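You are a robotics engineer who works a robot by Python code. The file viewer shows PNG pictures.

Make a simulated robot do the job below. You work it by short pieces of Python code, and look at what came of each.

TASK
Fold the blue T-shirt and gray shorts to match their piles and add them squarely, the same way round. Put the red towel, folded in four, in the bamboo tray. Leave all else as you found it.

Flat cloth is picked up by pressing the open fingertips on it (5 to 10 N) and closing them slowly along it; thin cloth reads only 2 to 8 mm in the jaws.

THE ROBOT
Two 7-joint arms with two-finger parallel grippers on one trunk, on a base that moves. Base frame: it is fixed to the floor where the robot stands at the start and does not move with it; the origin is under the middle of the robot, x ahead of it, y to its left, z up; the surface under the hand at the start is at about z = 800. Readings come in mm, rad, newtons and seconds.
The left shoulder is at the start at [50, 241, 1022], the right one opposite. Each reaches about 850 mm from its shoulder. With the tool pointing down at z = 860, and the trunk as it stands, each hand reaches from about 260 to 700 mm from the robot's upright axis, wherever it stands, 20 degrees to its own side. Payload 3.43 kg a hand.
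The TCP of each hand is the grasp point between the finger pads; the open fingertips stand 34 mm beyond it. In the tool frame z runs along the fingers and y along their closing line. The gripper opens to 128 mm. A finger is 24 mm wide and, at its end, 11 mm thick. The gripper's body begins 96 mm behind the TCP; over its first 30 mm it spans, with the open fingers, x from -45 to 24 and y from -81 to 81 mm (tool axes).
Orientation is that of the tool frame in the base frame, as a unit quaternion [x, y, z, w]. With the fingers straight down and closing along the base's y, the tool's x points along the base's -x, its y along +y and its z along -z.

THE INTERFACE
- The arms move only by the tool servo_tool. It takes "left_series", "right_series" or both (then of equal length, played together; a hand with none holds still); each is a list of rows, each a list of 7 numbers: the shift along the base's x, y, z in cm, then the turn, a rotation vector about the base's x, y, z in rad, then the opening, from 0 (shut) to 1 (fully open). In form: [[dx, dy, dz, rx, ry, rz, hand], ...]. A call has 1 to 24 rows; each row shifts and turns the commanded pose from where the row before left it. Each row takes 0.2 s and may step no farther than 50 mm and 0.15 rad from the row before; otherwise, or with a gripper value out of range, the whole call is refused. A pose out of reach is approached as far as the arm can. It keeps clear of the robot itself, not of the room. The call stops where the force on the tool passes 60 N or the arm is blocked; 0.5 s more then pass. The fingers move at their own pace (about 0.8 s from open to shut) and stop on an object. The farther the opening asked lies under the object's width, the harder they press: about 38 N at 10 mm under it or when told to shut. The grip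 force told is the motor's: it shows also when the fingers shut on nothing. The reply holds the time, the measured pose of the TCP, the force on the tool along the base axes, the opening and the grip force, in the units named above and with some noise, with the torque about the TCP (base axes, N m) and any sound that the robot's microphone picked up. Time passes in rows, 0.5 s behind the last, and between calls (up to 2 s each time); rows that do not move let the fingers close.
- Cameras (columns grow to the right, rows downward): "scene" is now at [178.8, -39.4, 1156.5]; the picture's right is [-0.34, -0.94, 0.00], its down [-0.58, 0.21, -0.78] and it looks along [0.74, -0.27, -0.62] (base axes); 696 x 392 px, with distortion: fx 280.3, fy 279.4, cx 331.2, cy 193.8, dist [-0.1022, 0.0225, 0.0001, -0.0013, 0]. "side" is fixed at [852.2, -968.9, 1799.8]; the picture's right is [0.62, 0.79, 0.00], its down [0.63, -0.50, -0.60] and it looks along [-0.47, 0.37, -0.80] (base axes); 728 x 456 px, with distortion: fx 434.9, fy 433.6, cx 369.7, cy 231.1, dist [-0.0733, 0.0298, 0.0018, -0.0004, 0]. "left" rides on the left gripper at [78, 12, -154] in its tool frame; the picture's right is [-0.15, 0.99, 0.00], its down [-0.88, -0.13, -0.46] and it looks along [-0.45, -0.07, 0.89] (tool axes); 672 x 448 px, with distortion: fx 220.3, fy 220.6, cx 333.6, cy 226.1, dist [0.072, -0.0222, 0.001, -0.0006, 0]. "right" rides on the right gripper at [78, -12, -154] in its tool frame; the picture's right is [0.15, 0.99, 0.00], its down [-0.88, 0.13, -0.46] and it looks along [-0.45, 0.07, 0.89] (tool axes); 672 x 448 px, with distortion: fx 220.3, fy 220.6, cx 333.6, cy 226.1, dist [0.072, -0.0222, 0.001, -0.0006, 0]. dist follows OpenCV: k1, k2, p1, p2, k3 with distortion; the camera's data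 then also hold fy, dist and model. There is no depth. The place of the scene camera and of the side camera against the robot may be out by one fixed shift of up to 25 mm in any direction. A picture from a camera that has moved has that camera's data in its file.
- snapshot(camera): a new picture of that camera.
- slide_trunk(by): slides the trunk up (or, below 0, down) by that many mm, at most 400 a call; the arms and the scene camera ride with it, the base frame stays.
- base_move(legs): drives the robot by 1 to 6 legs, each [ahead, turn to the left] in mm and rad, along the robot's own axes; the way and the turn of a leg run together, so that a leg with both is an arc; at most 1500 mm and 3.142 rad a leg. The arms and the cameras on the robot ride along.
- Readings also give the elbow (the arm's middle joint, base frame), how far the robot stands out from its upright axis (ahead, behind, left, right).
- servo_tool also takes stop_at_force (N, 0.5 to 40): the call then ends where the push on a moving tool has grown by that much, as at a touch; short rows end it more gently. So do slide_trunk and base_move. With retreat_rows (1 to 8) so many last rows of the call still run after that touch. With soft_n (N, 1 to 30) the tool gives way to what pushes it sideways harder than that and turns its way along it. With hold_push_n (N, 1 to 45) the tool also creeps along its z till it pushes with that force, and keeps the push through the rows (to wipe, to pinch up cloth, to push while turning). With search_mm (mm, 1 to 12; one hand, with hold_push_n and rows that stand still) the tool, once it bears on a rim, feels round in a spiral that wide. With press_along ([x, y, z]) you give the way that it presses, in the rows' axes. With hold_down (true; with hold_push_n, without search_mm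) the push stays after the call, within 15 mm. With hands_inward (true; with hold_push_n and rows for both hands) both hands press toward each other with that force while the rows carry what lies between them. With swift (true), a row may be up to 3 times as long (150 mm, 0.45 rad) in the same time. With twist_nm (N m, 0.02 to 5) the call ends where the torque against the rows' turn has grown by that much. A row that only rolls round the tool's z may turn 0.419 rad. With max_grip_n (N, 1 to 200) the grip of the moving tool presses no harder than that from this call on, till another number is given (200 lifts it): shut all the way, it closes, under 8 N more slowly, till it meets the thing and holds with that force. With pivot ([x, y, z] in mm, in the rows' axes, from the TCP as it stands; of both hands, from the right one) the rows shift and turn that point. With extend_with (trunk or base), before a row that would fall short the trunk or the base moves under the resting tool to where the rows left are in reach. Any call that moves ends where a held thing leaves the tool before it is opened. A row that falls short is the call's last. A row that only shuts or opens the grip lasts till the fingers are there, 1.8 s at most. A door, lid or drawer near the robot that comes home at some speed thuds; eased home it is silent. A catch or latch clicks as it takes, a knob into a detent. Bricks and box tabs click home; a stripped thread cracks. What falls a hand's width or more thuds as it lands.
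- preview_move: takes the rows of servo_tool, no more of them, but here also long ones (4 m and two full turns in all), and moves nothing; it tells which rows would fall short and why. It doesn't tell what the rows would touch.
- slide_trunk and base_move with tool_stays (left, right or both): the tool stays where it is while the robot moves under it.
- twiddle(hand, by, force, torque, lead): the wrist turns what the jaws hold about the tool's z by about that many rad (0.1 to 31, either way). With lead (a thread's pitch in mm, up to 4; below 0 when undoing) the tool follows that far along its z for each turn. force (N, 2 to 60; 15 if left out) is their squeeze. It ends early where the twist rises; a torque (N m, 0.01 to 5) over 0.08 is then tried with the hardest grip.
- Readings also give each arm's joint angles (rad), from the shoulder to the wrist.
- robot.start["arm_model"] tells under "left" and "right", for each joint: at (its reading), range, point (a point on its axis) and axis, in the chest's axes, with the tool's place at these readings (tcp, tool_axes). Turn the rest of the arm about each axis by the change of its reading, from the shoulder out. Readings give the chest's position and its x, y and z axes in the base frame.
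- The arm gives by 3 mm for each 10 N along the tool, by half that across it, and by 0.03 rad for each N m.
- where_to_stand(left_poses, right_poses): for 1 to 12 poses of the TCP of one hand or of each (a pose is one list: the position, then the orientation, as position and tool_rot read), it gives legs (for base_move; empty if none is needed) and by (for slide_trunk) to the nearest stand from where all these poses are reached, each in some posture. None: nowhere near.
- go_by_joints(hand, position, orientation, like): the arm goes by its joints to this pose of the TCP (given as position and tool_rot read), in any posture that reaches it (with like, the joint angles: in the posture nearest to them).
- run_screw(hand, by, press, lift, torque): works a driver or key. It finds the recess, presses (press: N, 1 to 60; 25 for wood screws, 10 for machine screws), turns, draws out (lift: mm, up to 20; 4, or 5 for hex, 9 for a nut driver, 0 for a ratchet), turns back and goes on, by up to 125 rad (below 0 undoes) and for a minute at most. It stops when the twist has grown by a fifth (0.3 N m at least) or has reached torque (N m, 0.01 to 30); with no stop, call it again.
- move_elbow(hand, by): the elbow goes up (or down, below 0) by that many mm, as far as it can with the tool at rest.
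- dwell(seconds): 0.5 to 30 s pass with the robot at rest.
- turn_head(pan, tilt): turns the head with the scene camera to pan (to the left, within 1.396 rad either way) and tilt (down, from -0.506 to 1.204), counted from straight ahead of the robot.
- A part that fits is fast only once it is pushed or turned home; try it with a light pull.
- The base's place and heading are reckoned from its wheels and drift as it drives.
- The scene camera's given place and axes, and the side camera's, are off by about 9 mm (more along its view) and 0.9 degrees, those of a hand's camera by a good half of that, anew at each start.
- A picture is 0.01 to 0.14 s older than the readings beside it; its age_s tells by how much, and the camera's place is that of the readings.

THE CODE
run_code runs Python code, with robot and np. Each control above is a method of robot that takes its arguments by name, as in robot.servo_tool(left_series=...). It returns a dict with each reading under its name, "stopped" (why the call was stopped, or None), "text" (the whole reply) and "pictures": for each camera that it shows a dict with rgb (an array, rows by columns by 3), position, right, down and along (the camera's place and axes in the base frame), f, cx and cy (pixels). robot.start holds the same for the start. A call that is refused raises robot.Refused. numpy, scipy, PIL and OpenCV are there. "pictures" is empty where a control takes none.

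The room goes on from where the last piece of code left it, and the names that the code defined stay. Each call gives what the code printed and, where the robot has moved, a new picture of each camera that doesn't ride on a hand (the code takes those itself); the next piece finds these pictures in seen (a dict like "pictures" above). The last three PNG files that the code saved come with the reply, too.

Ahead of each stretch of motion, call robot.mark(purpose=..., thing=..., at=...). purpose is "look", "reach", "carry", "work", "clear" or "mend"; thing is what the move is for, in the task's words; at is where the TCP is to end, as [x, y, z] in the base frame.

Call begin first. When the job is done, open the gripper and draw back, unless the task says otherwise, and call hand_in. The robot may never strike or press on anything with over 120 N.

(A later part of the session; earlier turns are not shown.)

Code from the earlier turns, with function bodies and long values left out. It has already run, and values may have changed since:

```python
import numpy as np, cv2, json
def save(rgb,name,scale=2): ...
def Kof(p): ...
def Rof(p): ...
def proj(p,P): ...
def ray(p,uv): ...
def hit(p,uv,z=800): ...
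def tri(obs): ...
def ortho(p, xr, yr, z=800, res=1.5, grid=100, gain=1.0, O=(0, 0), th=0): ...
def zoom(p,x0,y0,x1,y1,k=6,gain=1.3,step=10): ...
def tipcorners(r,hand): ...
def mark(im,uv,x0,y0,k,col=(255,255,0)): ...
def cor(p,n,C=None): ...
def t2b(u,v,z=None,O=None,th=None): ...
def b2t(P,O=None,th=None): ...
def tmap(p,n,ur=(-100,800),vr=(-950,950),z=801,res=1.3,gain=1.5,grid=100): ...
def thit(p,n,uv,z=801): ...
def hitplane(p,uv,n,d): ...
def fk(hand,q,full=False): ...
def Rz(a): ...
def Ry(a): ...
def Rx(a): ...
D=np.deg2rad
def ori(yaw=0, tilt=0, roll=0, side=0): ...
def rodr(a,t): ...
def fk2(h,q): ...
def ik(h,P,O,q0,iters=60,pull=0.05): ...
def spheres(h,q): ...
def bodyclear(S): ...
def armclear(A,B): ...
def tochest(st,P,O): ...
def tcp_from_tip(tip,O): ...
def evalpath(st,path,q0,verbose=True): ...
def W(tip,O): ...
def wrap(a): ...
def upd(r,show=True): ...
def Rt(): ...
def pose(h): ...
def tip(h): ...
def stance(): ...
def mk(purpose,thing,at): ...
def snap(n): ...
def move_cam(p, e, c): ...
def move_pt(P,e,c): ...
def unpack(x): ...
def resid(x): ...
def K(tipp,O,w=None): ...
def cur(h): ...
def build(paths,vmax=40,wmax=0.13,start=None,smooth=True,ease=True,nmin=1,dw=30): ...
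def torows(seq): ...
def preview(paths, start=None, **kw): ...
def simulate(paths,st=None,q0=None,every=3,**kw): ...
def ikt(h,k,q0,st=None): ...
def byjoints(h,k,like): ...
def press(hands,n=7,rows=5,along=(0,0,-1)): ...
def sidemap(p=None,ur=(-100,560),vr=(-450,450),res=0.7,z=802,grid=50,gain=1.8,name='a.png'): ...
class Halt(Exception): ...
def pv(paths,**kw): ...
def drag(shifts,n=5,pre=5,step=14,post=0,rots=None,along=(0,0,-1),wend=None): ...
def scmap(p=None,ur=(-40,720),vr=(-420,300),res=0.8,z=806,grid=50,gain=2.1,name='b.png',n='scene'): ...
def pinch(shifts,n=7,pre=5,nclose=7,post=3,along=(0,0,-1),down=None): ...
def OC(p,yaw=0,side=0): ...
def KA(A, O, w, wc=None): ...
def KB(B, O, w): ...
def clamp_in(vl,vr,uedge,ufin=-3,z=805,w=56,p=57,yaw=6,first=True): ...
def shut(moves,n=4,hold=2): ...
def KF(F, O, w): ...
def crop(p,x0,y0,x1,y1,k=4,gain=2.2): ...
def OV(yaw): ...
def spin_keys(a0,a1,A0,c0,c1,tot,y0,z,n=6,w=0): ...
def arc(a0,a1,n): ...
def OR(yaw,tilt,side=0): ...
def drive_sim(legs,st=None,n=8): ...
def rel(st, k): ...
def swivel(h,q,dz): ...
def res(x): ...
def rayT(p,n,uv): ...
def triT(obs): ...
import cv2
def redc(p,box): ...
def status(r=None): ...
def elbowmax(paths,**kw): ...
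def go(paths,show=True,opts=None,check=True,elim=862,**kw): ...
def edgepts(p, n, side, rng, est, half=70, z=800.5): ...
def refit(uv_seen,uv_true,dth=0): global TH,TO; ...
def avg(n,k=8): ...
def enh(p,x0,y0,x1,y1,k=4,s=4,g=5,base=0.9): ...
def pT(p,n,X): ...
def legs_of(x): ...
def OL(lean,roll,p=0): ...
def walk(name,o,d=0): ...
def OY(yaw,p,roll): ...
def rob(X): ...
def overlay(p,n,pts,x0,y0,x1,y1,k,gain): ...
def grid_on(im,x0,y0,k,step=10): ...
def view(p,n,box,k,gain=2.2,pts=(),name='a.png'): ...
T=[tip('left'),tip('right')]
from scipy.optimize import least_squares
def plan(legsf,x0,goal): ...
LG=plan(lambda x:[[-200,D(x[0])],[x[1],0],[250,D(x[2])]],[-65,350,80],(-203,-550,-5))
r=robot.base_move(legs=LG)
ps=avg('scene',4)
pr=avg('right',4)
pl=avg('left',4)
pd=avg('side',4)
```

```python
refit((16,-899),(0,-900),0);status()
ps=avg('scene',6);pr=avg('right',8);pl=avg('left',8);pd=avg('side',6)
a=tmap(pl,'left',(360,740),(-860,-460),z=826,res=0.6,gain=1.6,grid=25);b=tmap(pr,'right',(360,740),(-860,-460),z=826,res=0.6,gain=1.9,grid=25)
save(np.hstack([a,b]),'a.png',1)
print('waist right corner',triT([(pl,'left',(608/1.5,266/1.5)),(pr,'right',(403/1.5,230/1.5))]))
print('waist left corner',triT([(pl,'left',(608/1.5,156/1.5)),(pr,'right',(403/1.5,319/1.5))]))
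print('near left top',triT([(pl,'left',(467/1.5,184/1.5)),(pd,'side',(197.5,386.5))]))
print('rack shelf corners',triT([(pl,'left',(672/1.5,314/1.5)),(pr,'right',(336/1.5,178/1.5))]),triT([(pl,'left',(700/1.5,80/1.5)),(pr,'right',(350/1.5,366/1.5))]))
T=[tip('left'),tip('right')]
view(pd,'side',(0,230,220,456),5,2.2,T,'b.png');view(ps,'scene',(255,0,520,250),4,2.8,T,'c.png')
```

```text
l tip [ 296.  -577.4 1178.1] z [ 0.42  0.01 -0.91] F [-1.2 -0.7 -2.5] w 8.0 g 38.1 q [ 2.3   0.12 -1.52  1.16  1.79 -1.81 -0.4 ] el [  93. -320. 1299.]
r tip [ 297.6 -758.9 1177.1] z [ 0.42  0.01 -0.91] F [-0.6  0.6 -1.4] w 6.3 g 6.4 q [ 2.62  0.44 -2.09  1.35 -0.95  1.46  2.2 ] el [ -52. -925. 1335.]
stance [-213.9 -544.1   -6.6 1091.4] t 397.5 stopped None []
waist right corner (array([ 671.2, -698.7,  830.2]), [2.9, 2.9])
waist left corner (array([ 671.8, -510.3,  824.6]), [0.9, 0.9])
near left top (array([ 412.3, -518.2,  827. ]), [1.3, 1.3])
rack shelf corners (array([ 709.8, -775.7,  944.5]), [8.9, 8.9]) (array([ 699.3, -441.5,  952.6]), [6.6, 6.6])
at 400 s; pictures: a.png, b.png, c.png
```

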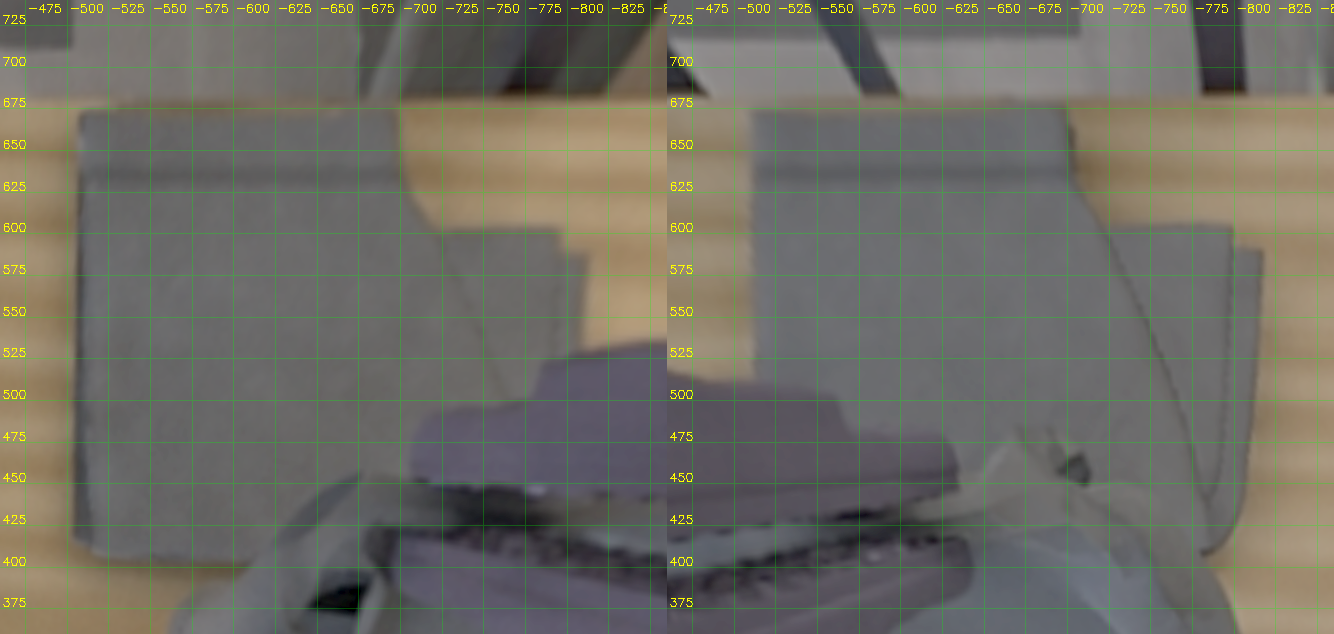

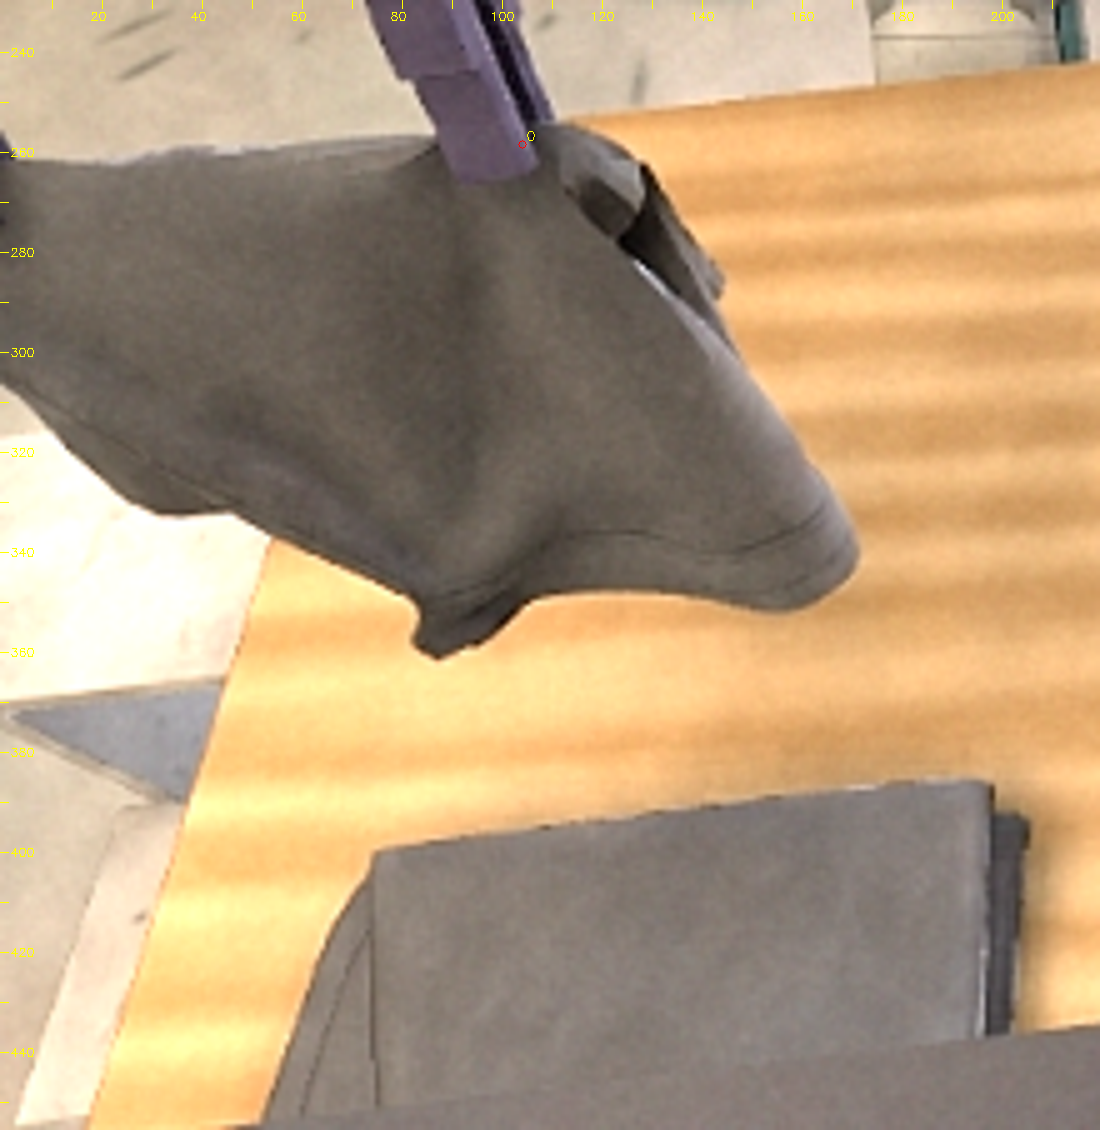

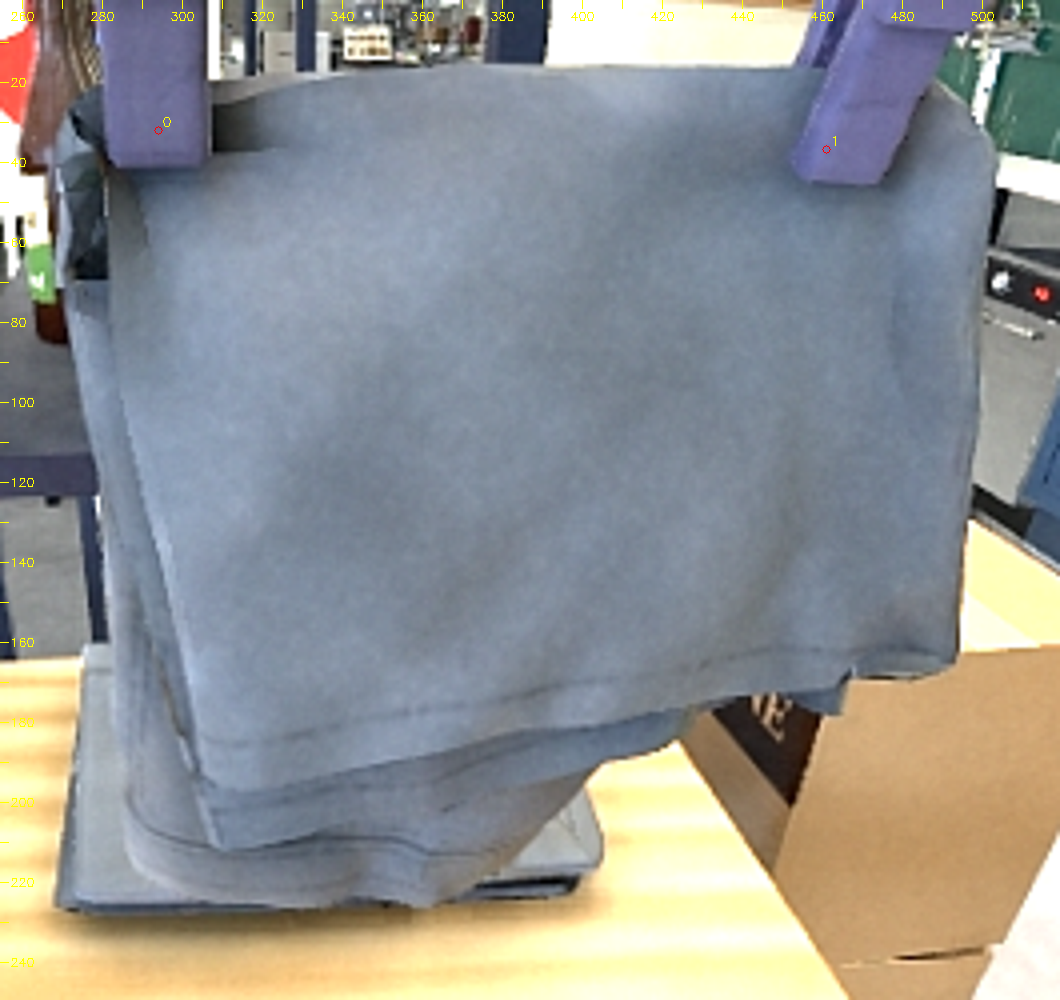

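```python
C1={'left':[K((450,-563,1168),OY(0,50,0),0),K((585,-552,1140),OY(0,68,0),0)],'right':[K((450,-744,1162),OY(0,50,180),0),K((585,-733,1130),OY(0,68,180),0)]}
C2={'left':[K((625,-552,1105),OY(0,70,0),0)],'right':[K((625,-733,1095),OY(0,70,180),0)]}
simulate({h:C1[h]+C2[h] for h in C1},every=4,vmax=26)
mk('carry','gray shorts onto their pile',(405,-552,855))
go(C1,vmax=25)
robot.dwell(seconds=1.0)
ps=avg('scene',6);pr=avg('right',6);pl=avg('left',6);pd=avg('side',4)
T=[tip('left'),tip('right')]
view(pl,'left',(120,60,420,330),4,1.8,T,'a.png');view(pr,'right',(270,60,570,330),4,2.0,T,'b.png');view(ps,'scene',(230,0,450,240),4,2.8,T,'c.png')
```

```text
0 l e=0/0.00 q=[ 2.3  0.1 -1.5  1.2  1.8 -1.8 -0.4] el=[  92. -319. 1301.] body=89 | r e=0/0.00 q=[ 2.6  0.5 -2.   1.4 -1.   1.5  2.2] el=[ -48. -929. 1329.] body=138 arms=82
4 l e=0/0.00 q=[ 2.3  0.2 -1.6  1.2  1.5 -1.6 -0.4] el=[ 104. -305. 1288.] body=97 | r e=0/0.00 q=[ 2.4  0.5 -1.9  1.4 -1.3  1.3  2.3] el=[  -9. -933. 1297.] body=137 arms=81
8 l e=0/0.00 q=[ 2.1  0.2 -1.7  1.2  1.2 -1.3 -0.4] el=[ 130. -302. 1251.] body=104 | r e=0/0.00 q=[ 2.2  0.4 -1.9  1.3 -1.7  1.   2.5] el=[  40. -920. 1252.] body=132 arms=81
12 l e=0/0.00 q=[ 1.9  0.1 -1.7  1.   0.9 -1.  -0.4] el=[ 156. -322. 1194.] body=104 | r e=0/0.00 q=[ 1.9  0.3 -1.8  1.  -2.1  0.7  2.5] el=[  88. -883. 1187.] body=122 arms=81
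14 l e=0/0.00 q=[ 1.8  0.1 -1.7  0.8  0.8 -1.  -0.4] el=[ 163. -337. 1167.] body=102 | r e=0/0.00 q=[ 1.8  0.2 -1.7  0.8 -2.2  0.7  2.5] el=[ 102. -864. 1159.] body=116 arms=81
rows 13
l tip [ 585.3 -551.9 1139.6] z [ 0.92  0.   -0.38] F [-1.9 -3.6 -2.9] w 2.4 g 38.2 q [ 2.01  0.14 -1.86  1.03  0.98 -1.02 -0.32] el [ 146. -320. 1219.]
r tip [ 585.3 -733.  1129.8] z [ 0.93  0.   -0.38] F [-2.  -1.6 -0.3] w 6.3 g 5.9 q [ 2.09  0.24 -2.08  1.06 -1.92  0.64  2.66] el [  71. -879. 1233.]
stance [-213.8 -544.1   -6.6 1091.2] t 403.9 stopped None []
at 406 s; pictures: scene, side, a.png, b.png, c.png
```

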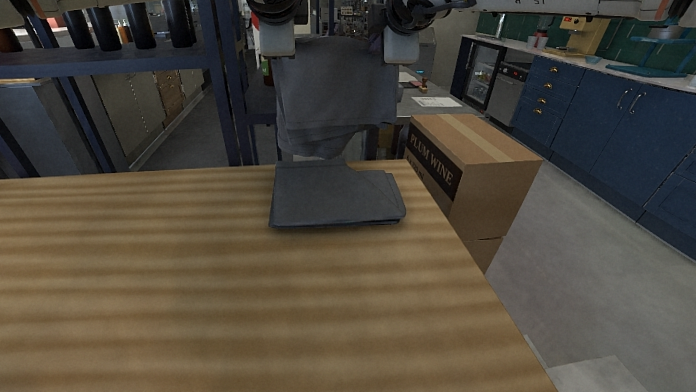

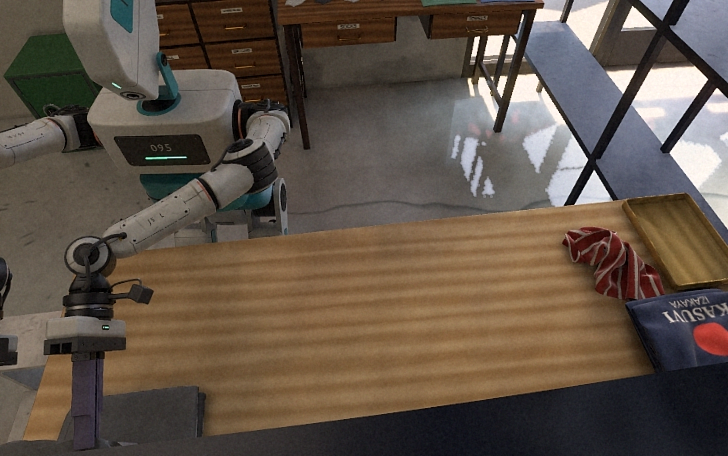

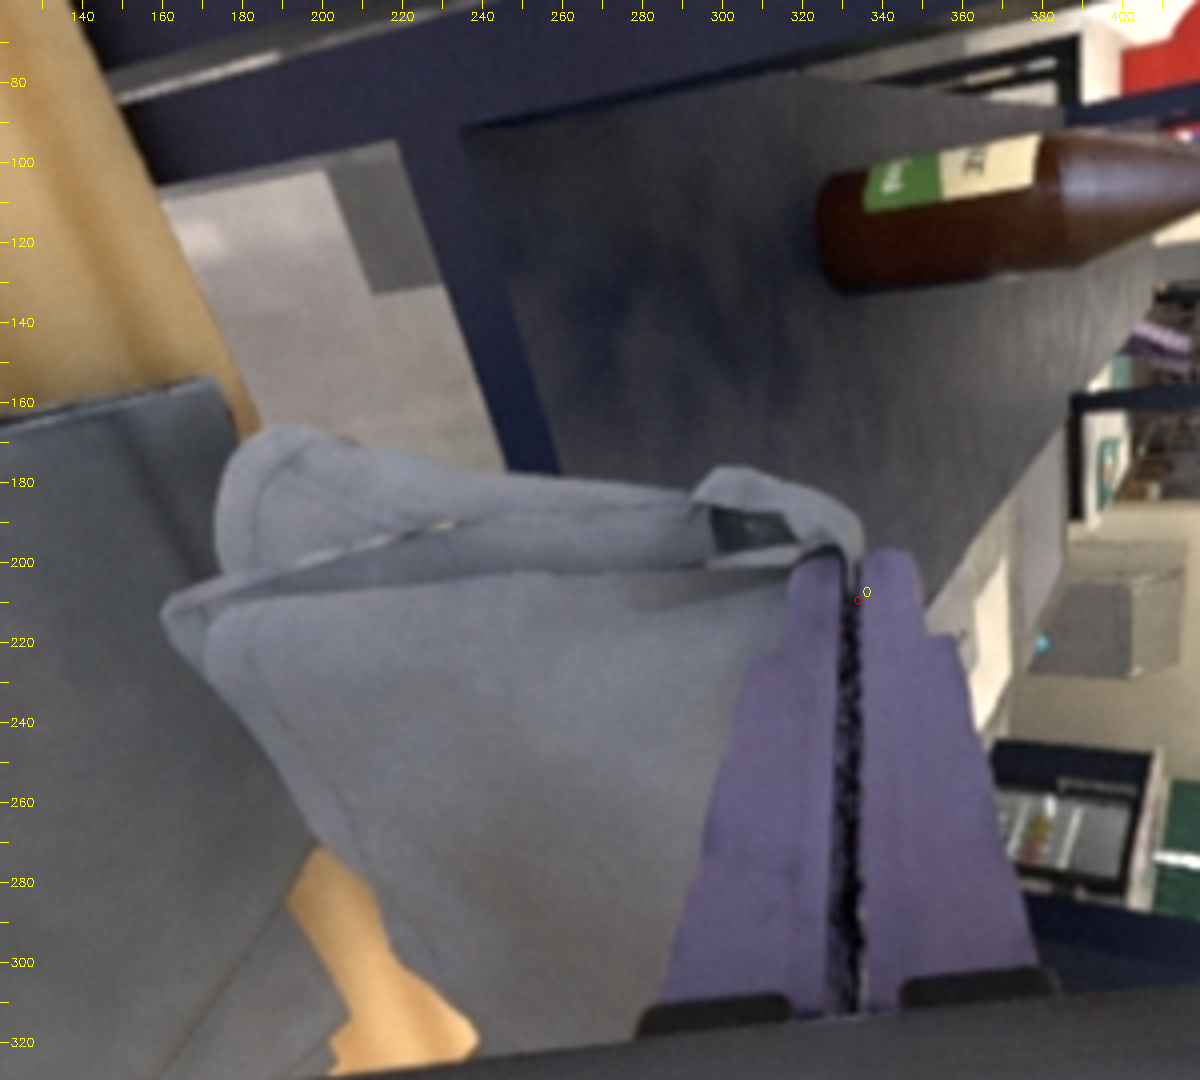

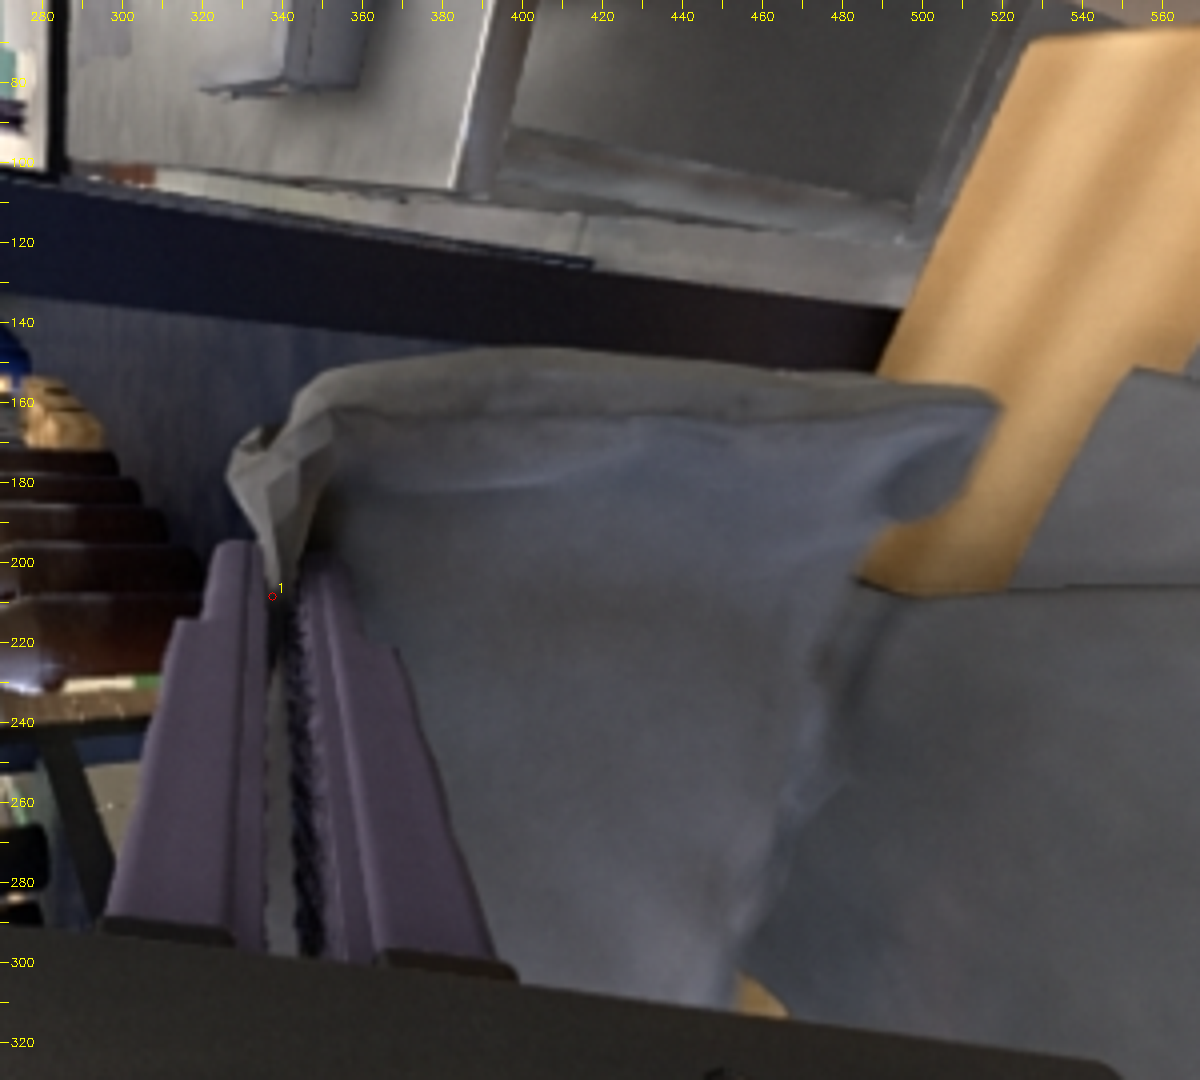

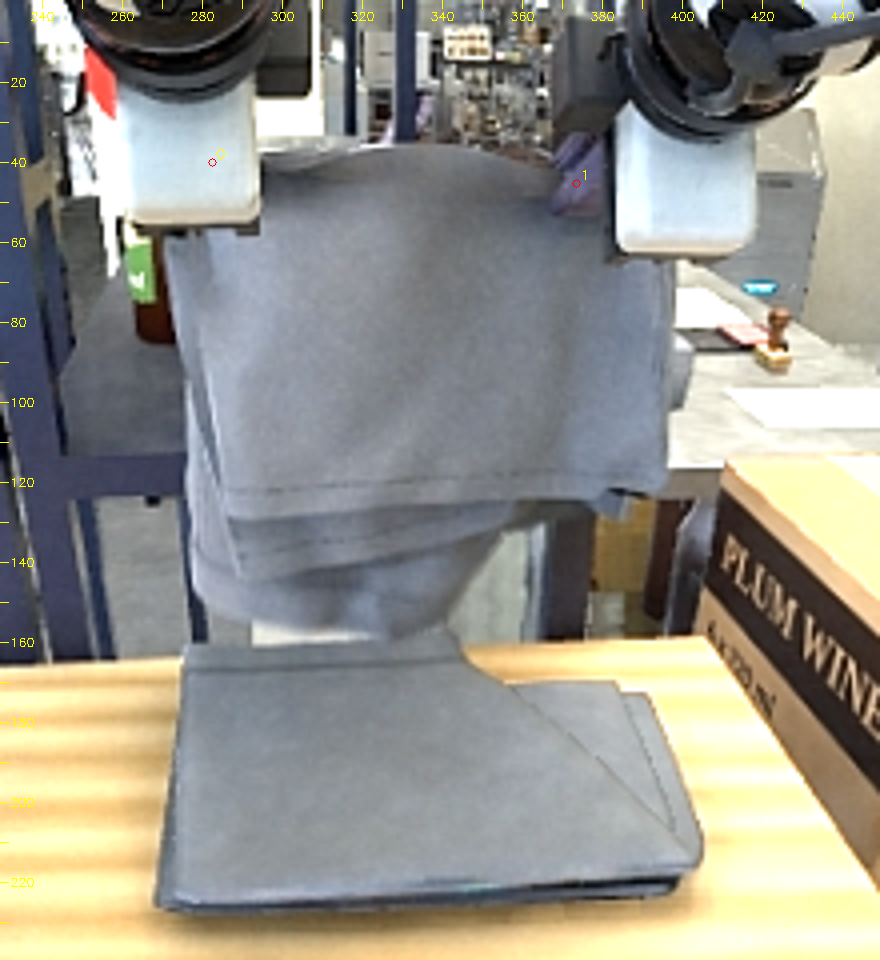

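```python
for lp in [(190,167),(180,172),(174,186)]:
  for cp in [(278,148),(285,153),(300,156)]: print(lp,cp,triT([(pl,'left',lp),(ps,'scene',cp)]))
print('low hem inner',triT([(pl,'left',(161,213)),(ps,'scene',(289,143))]))
print('up hem inner',triT([(pl,'left',(173,220)),(ps,'scene',(288,129))]))
print('hem outer',triT([(pr,'right',(519,161)),(ps,'scene',(396,120))]))
print('crotch',triT([(pl,'left',(295,183)),(ps,'scene',(272,62))]))
for u in (590,610,630,650):
    out=[]
    for cp in [(278,148),(300,156),(326,159),(340,153),(354,134),(365,130),(385,128)]:
        c,d=rayT(ps,'scene',cp);X=c+d*(u-c[0])/d[0];out.append(X[1:].round().tolist())
    print(u,out)
save(crop(pl,100,130,300,330,5,2.2),'a.png',1);save(enh(pr,400,130,580,330,5),'b.png',1)
```

```text
(190, 167) (278, 148) (array([ 659.5, -520. ,  872. ]), [4.1, 4.1])
(190, 167) (285, 153) (array([ 682.5, -529.9,  842.1]), [2.0, 2.0])
(190, 167) (300, 156) (array([ 708. , -552.6,  812.2]), [20.6, 20.6])
(180, 172) (278, 148) (array([ 634.7, -521.8,  883.9]), [3.5, 3.5])
(180, 172) (285, 153) (array([ 654.5, -531.5,  856.4]), [2.4, 2.4])
(180, 172) (300, 156) (array([ 676.5, -553.3,  828.9]), [20.2, 20.2])
(174, 186) (278, 148) (array([ 606.7, -529. ,  899.9]), [8.5, 8.5])
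(174, 186) (285, 153) (array([ 624.1, -538.9,  874.2]), [3.3, 3.3])
(174, 186) (300, 156) (array([ 646. , -560.7,  846.2]), [13.2, 13.2])
low hem inner (array([ 565.6, -552.9,  928.8]), [2.3, 2.3])
up hem inner (array([ 552.8, -553.5,  968.1]), [2.2, 2.2])
hem outer (array([ 548.5, -789.8,  982.7]), [1.4, 1.4])
crotch (array([ 593.1, -528.5, 1098.9]), [1.8, 1.8])
590 [[-523.0, 904.0], [-574.0, 880.0], [-638.0, 869.0], [-672.0, 884.0], [-704.0, 934.0], [-730.0, 944.0], [-779.0, 948.0]]
610 [[-521.0, 895.0], [-574.0, 870.0], [-639.0, 858.0], [-675.0, 874.0], [-708.0, 925.0], [-735.0, 935.0], [-785.0, 939.0]]
630 [[-519.0, 885.0], [-573.0, 859.0], [-641.0, 847.0], [-678.0, 864.0], [-713.0, 916.0], [-740.0, 926.0], [-792.0, 931.0]]
650 [[-517.0, 875.0], [-573.0, 849.0], [-643.0, 836.0], [-681.0, 853.0], [-717.0, 908.0], [-745.0, 918.0], [-798.0, 922.0]]
at 406 s; pictures: a.png, b.png
```

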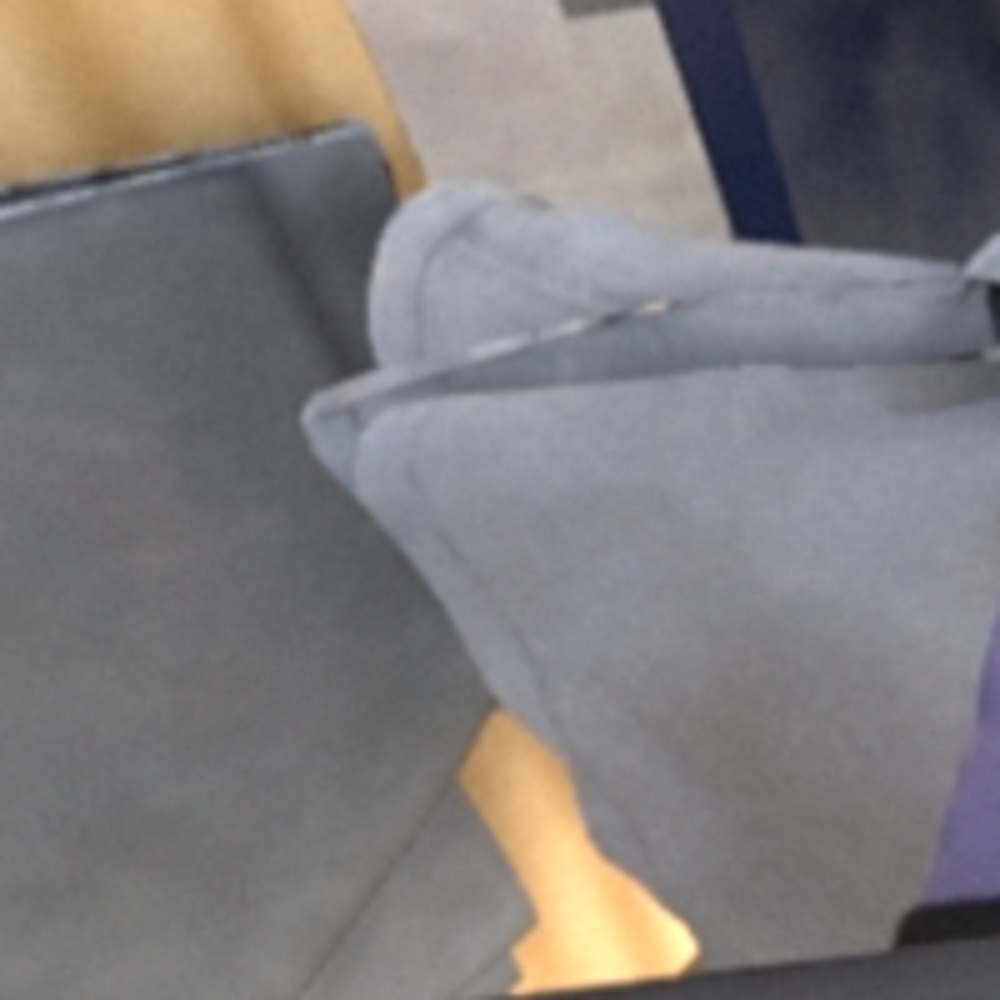

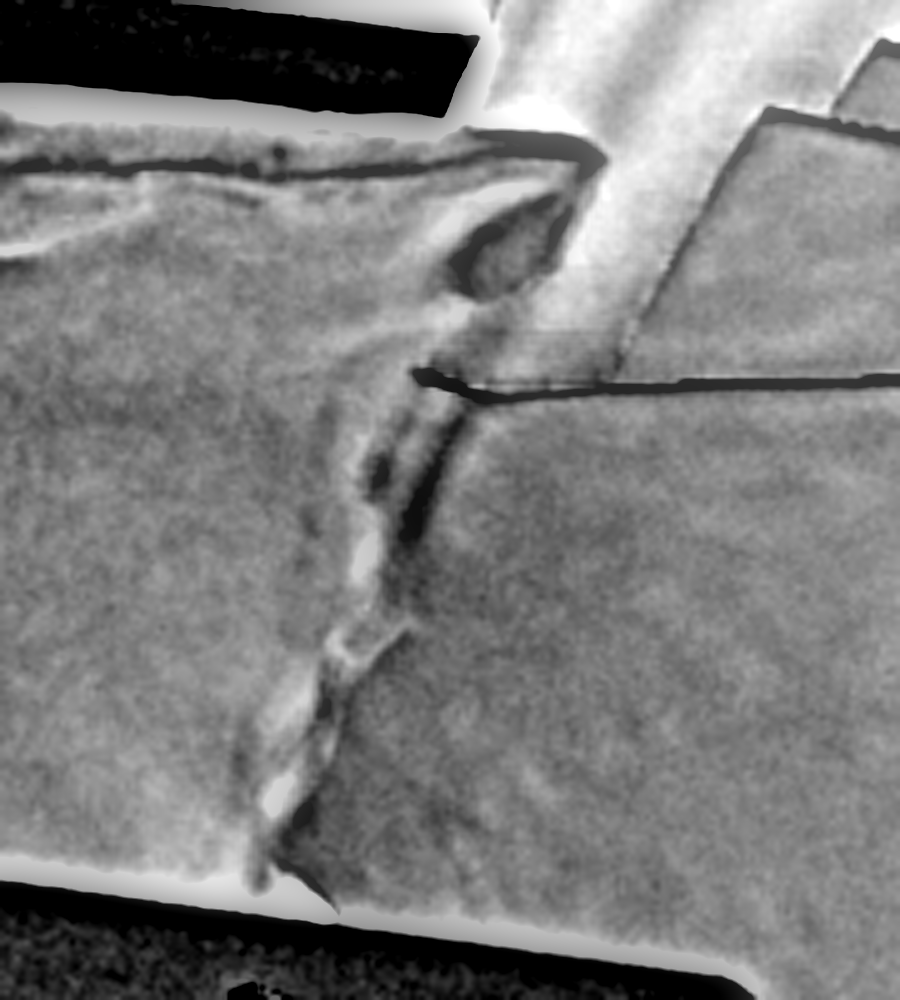

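```python
def LK(u,z,v,p,roll,yaw=0): return K((u,v,z),OY(yaw,p,roll),0)
D1={'left':[LK(606,1122,-550,70,0,2),LK(607,1104,-549,70,0,3),LK(601,1080,-549,70,0,3)],'right':[LK(630,1100,-728,70,180,2),LK(634,1080,-726,70,180,3),LK(622,1054,-726,70,180,3)]}
print([np.linalg.norm(a[0]-b[0]).round() for a,b in zip(D1['right'],D1['left'])])
go(D1,vmax=12)
ps=avg('scene',3);pr=avg('right',3);pl=avg('left',3)
T=[tip('left'),tip('right')]
view(pl,'left',(120,60,420,330),4,1.8,T,'a.png');view(pr,'right',(300,60,600,330),4,2.0,T,'b.png');view(ps,'scene',(230,20,450,240),4,2.8,T,'c.png')
```

```text
[np.float64(181.0), np.float64(181.0), np.float64(180.0)]
rows 10
l tip [ 601.  -548.8 1080.5] z [ 0.94  0.04 -0.33] F [-0.9 -4.1 -0.5] w 2.4 g 38.1 q [ 1.9   0.12 -1.92  1.04  0.8  -1.01 -0.12] el [ 158. -328. 1187.]
r tip [ 621.7 -725.5 1054.2] z [ 0.94  0.04 -0.34] F [ 0.  -3.   1.3] w 6.3 g 5.5 q [ 1.87  0.2  -2.03  0.92 -2.16  0.51  2.75] el [  99. -869. 1174.]
stance [-213.8 -544.1   -6.6 1091.4] t 408.2 stopped None []
at 409 s; pictures: scene, side, a.png, b.png, c.png
```

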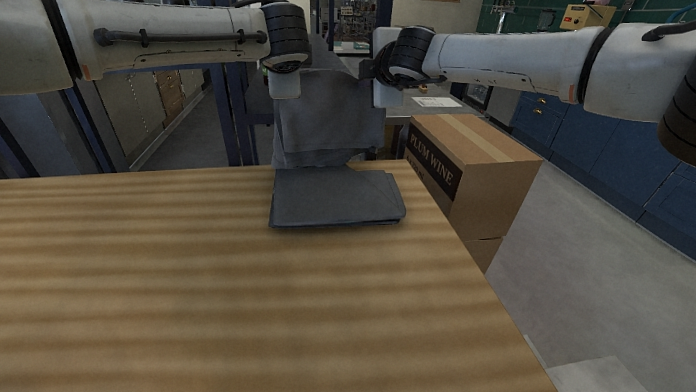

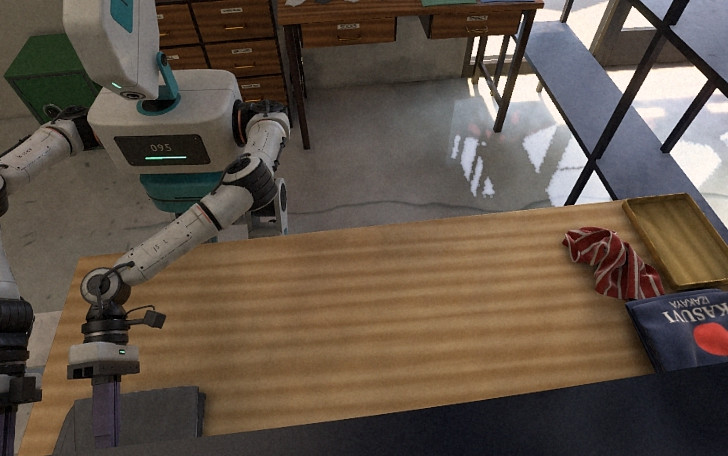

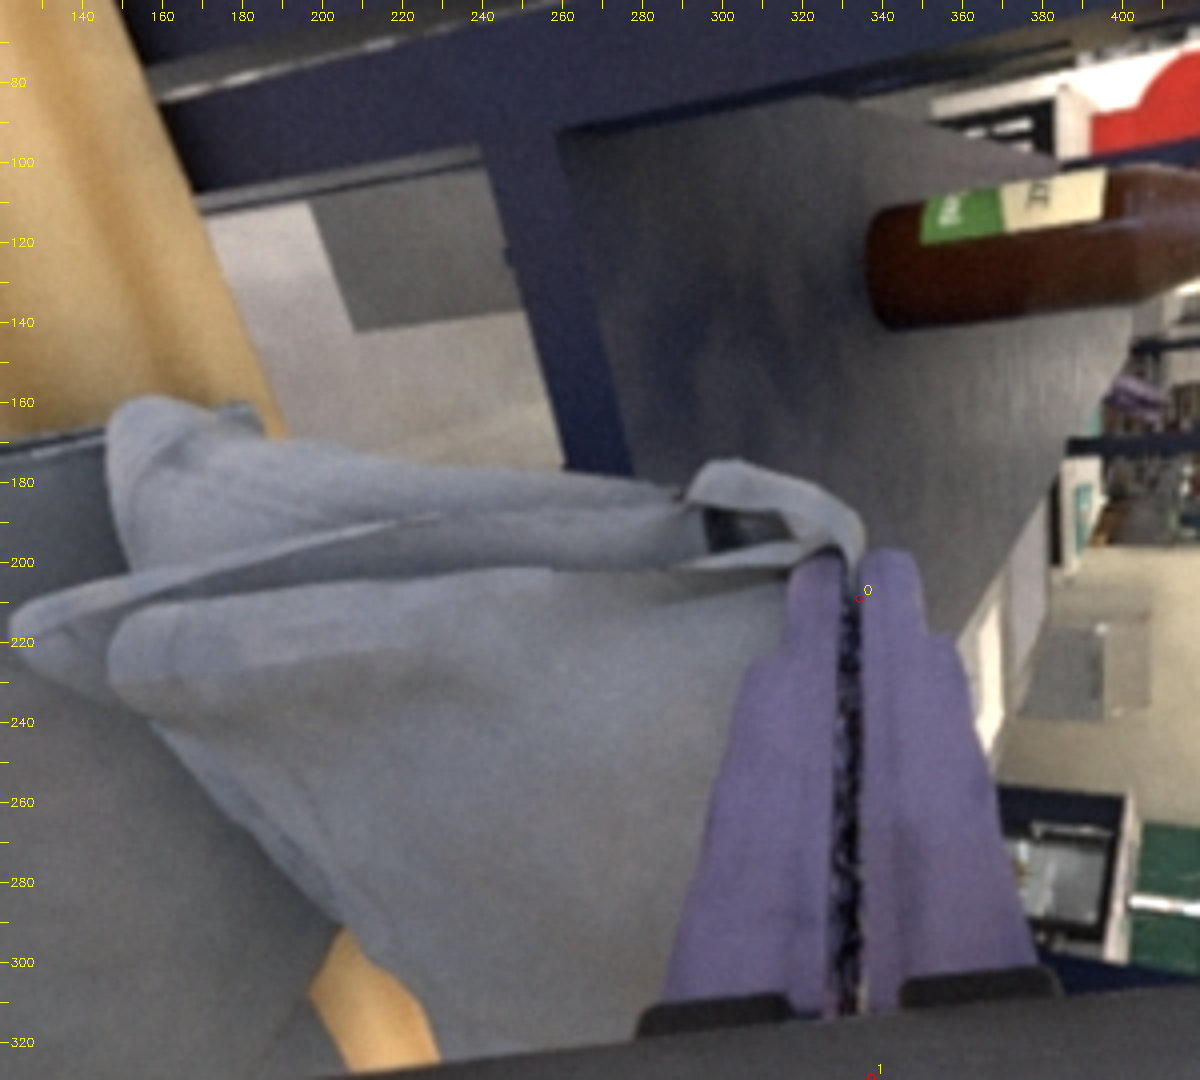

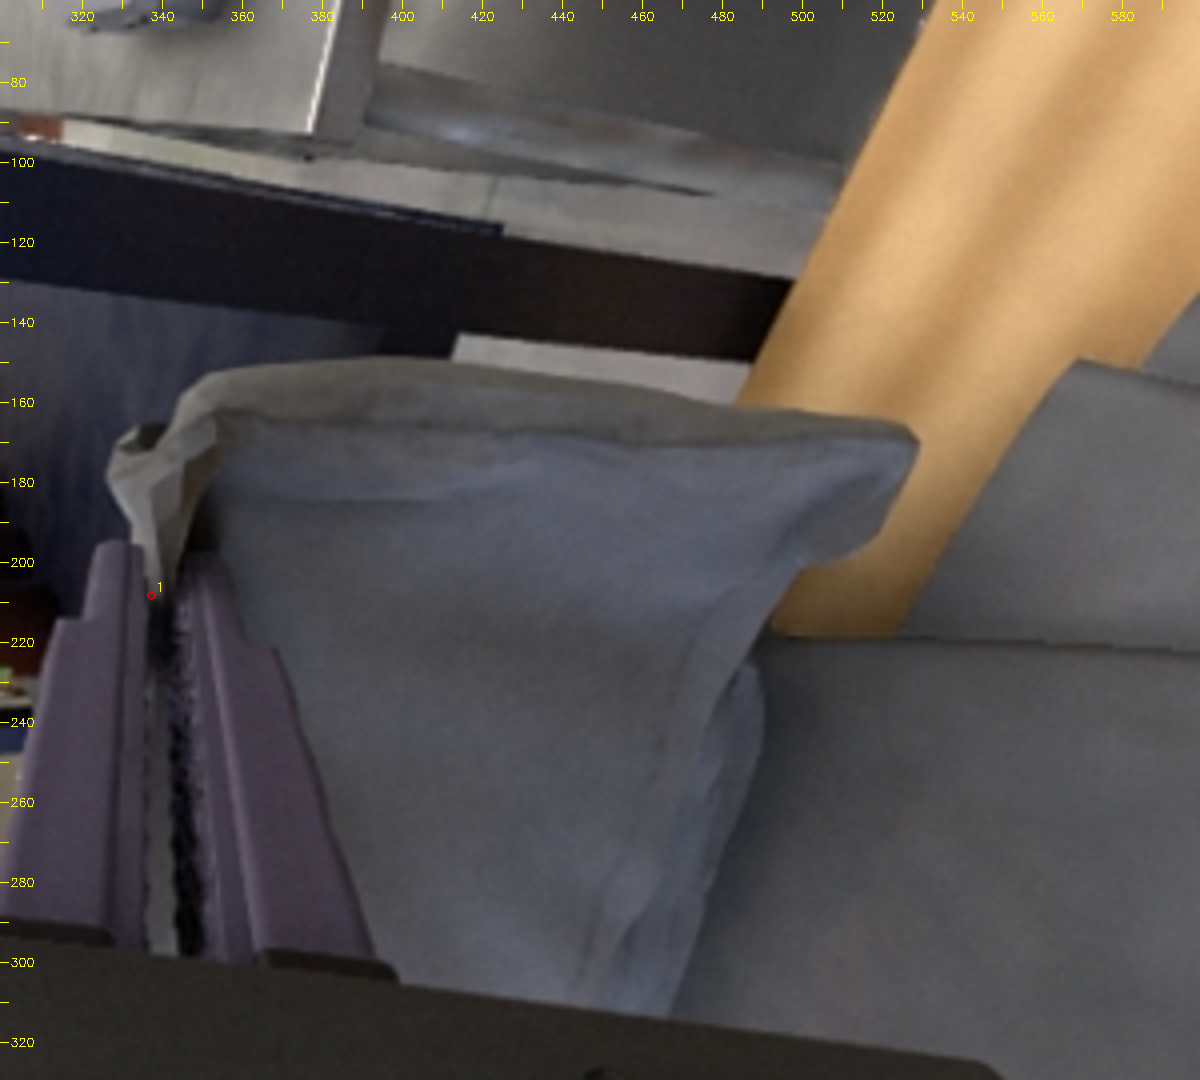

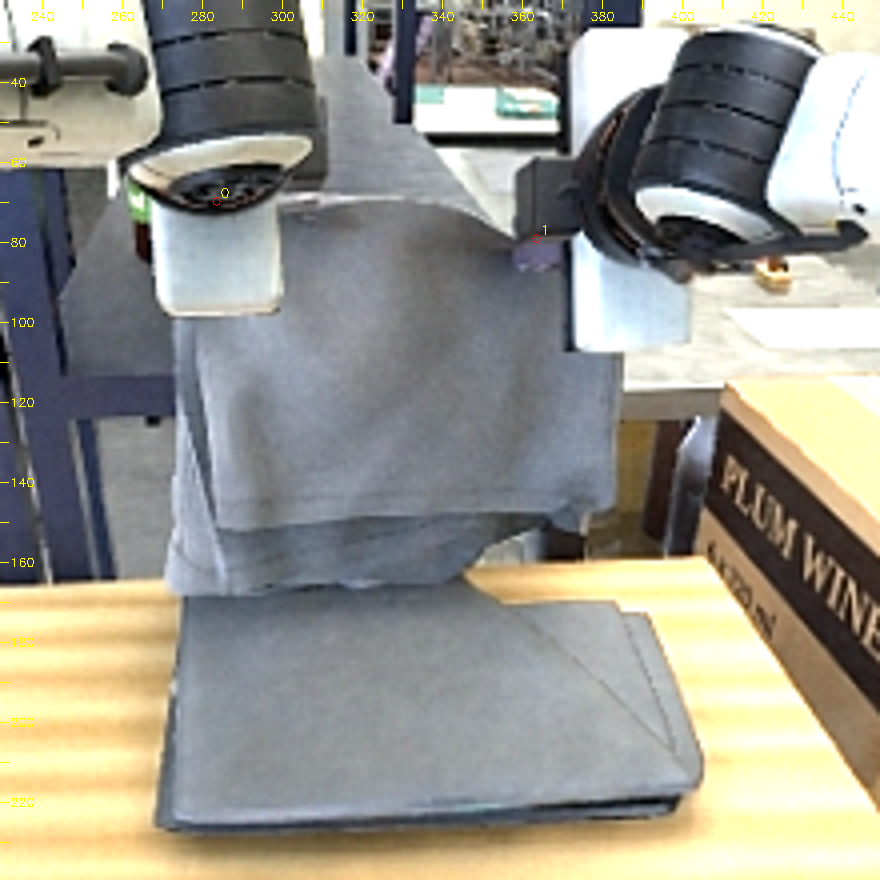

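```python
print('left cam waist',thit(pl,'left',[(147,175),(152,200),(158,159),(175,163)],z=829).round().tolist())
print('right cam waist',thit(pr,'right',[(488,228),(490,240),(477,285),(467,313)],z=829).round().tolist())
print('scene waist',thit(ps,'scene',[(272,167),(300,167),(320,166),(340,164)],z=829).round().tolist())
print('low hem inner',triT([(pl,'left',(123,218)),(ps,'scene',(287,168))]))
print('up hem inner',triT([(pl,'left',(148,224)),(ps,'scene',(284,151))]))
print('hem outer',triT([(pr,'right',(528,170)),(ps,'scene',(382,146))]))
```

```text
left cam waist [[620.0, -514.0, 829.0], [612.0, -544.0, 829.0], [641.0, -498.0, 829.0], [660.0, -507.0, 829.0]]
right cam waist [[631.0, -691.0, 829.0], [621.0, -679.0, 829.0], [605.0, -613.0, 829.0], [596.0, -565.0, 829.0]]
scene waist [[632.0, -498.0, 829.0], [626.0, -572.0, 829.0], [626.0, -625.0, 829.0], [633.0, -680.0, 829.0]]
low hem inner (array([ 558.6, -543.2,  867.4]), [1.6, 1.6])
up hem inner (array([ 548.7, -542.1,  918.5]), [3.4, 3.4])
hem outer (array([ 586.1, -777.8,  900.8]), [2.2, 2.2])
at 409 s; pictures: none, as the robot has not moved
```

```python
Lk=[(608,1046),(603,1014),(560,992),(506,956),(455,906),(419,868),(403,845)]
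Rk=[(616,1020),(604,990),(565,972),(518,941),(470,899),(434,865),(418,844)]
pp=[70,70,68,66,63,61,60];vl=[-551,-553,-554,-555,-555,-555,-555];vr=[-728,-731,-733,-734,-735,-735,-735]
D2={'left':[LK(u,z,v,p,0,2) for (u,z),v,p in zip(Lk,vl,pp)],'right':[LK(u,z,v,p,180,2) for (u,z),v,p in zip(Rk,vr,pp)]}
simulate(D2,every=5,vmax=18)
go(D2,vmax=17)
ps=avg('scene',4);pr=avg('right',4);pl=avg('left',4);pd=avg('side',4)
T=[tip('left'),tip('right')]
view(pl,'left',(180,60,520,330),3,1.8,T,'a.png');view(pr,'right',(160,60,500,330),3,2.0,T,'b.png');view(pd,'side',(20,330,240,456),5,2.2,T,'c.png')
```

```text
0 l e=0/0.00 q=[ 1.9  0.1 -1.9  1.   0.8 -1.  -0.1] el=[ 160. -325. 1181.] body=105 | r e=0/0.00 q=[ 1.8  0.2 -1.9  0.9 -2.2  0.5  2.7] el=[ 100. -871. 1163.] body=119 arms=79
5 l e=0/0.00 q=[ 1.7  0.2 -1.8  1.1  0.6 -1.1 -0.1] el=[ 172. -317. 1127.] body=114 | r e=0/0.00 q=[ 1.5  0.3 -1.6  1.1 -2.6  0.7  2.7] el=[  95. -910. 1085.] body=138 arms=80
10 l e=0/0.00 q=[ 1.6  0.3 -1.7  1.5  0.5 -1.3  0. ] el=[ 172. -281. 1104.] body=129 | r e=0/0.00 q=[ 1.3  0.5 -1.3  1.5 -2.7  0.9  2.7] el=[  67. -951. 1030.] body=154 arms=80
15 l e=0/0.00 q=[ 1.5  0.3 -1.7  1.7  0.4 -1.5  0.1] el=[ 170. -269. 1069.] body=134 | r e=1/0.01 q=[ 1.1  0.6 -1.2  1.7 -2.8  1.1  2.6] el=[  36. -970.  980.] body=158 arms=80
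20 l e=0/0.00 q=[ 1.4  0.3 -1.7  1.8  0.3 -1.6  0.2] el=[ 165. -267. 1031.] body=132 | r e=14/0.07 q=[ 1.1  0.7 -1.4  1.9 -2.8  1.1  2.8] el=[  18. -994.  987.] body=170 arms=77
rows 21
l tip [ 402.8 -554.8  845.8] z [ 0.87  0.03 -0.5 ] F [-0.1 -3.1 -0.5] w 2.4 g 38.3 q [ 1.7   0.21 -2.08  1.79  0.55 -1.43  0.49] el [ 172. -299. 1123.]
r tip [ 417.4 -734.8  844.1] z [ 0.86  0.03 -0.51] F [ 0.3 -2.3  1.2] w 6.3 g 5.4 q [ 1.32  0.69 -1.63  1.87 -2.86  1.06  3.01] el [  33. -998. 1029.]
stance [-213.8 -544.1   -6.6 1092.1] t 414.0 stopped None []
at 414 s; pictures: scene, side, a.png, b.png, c.png
```

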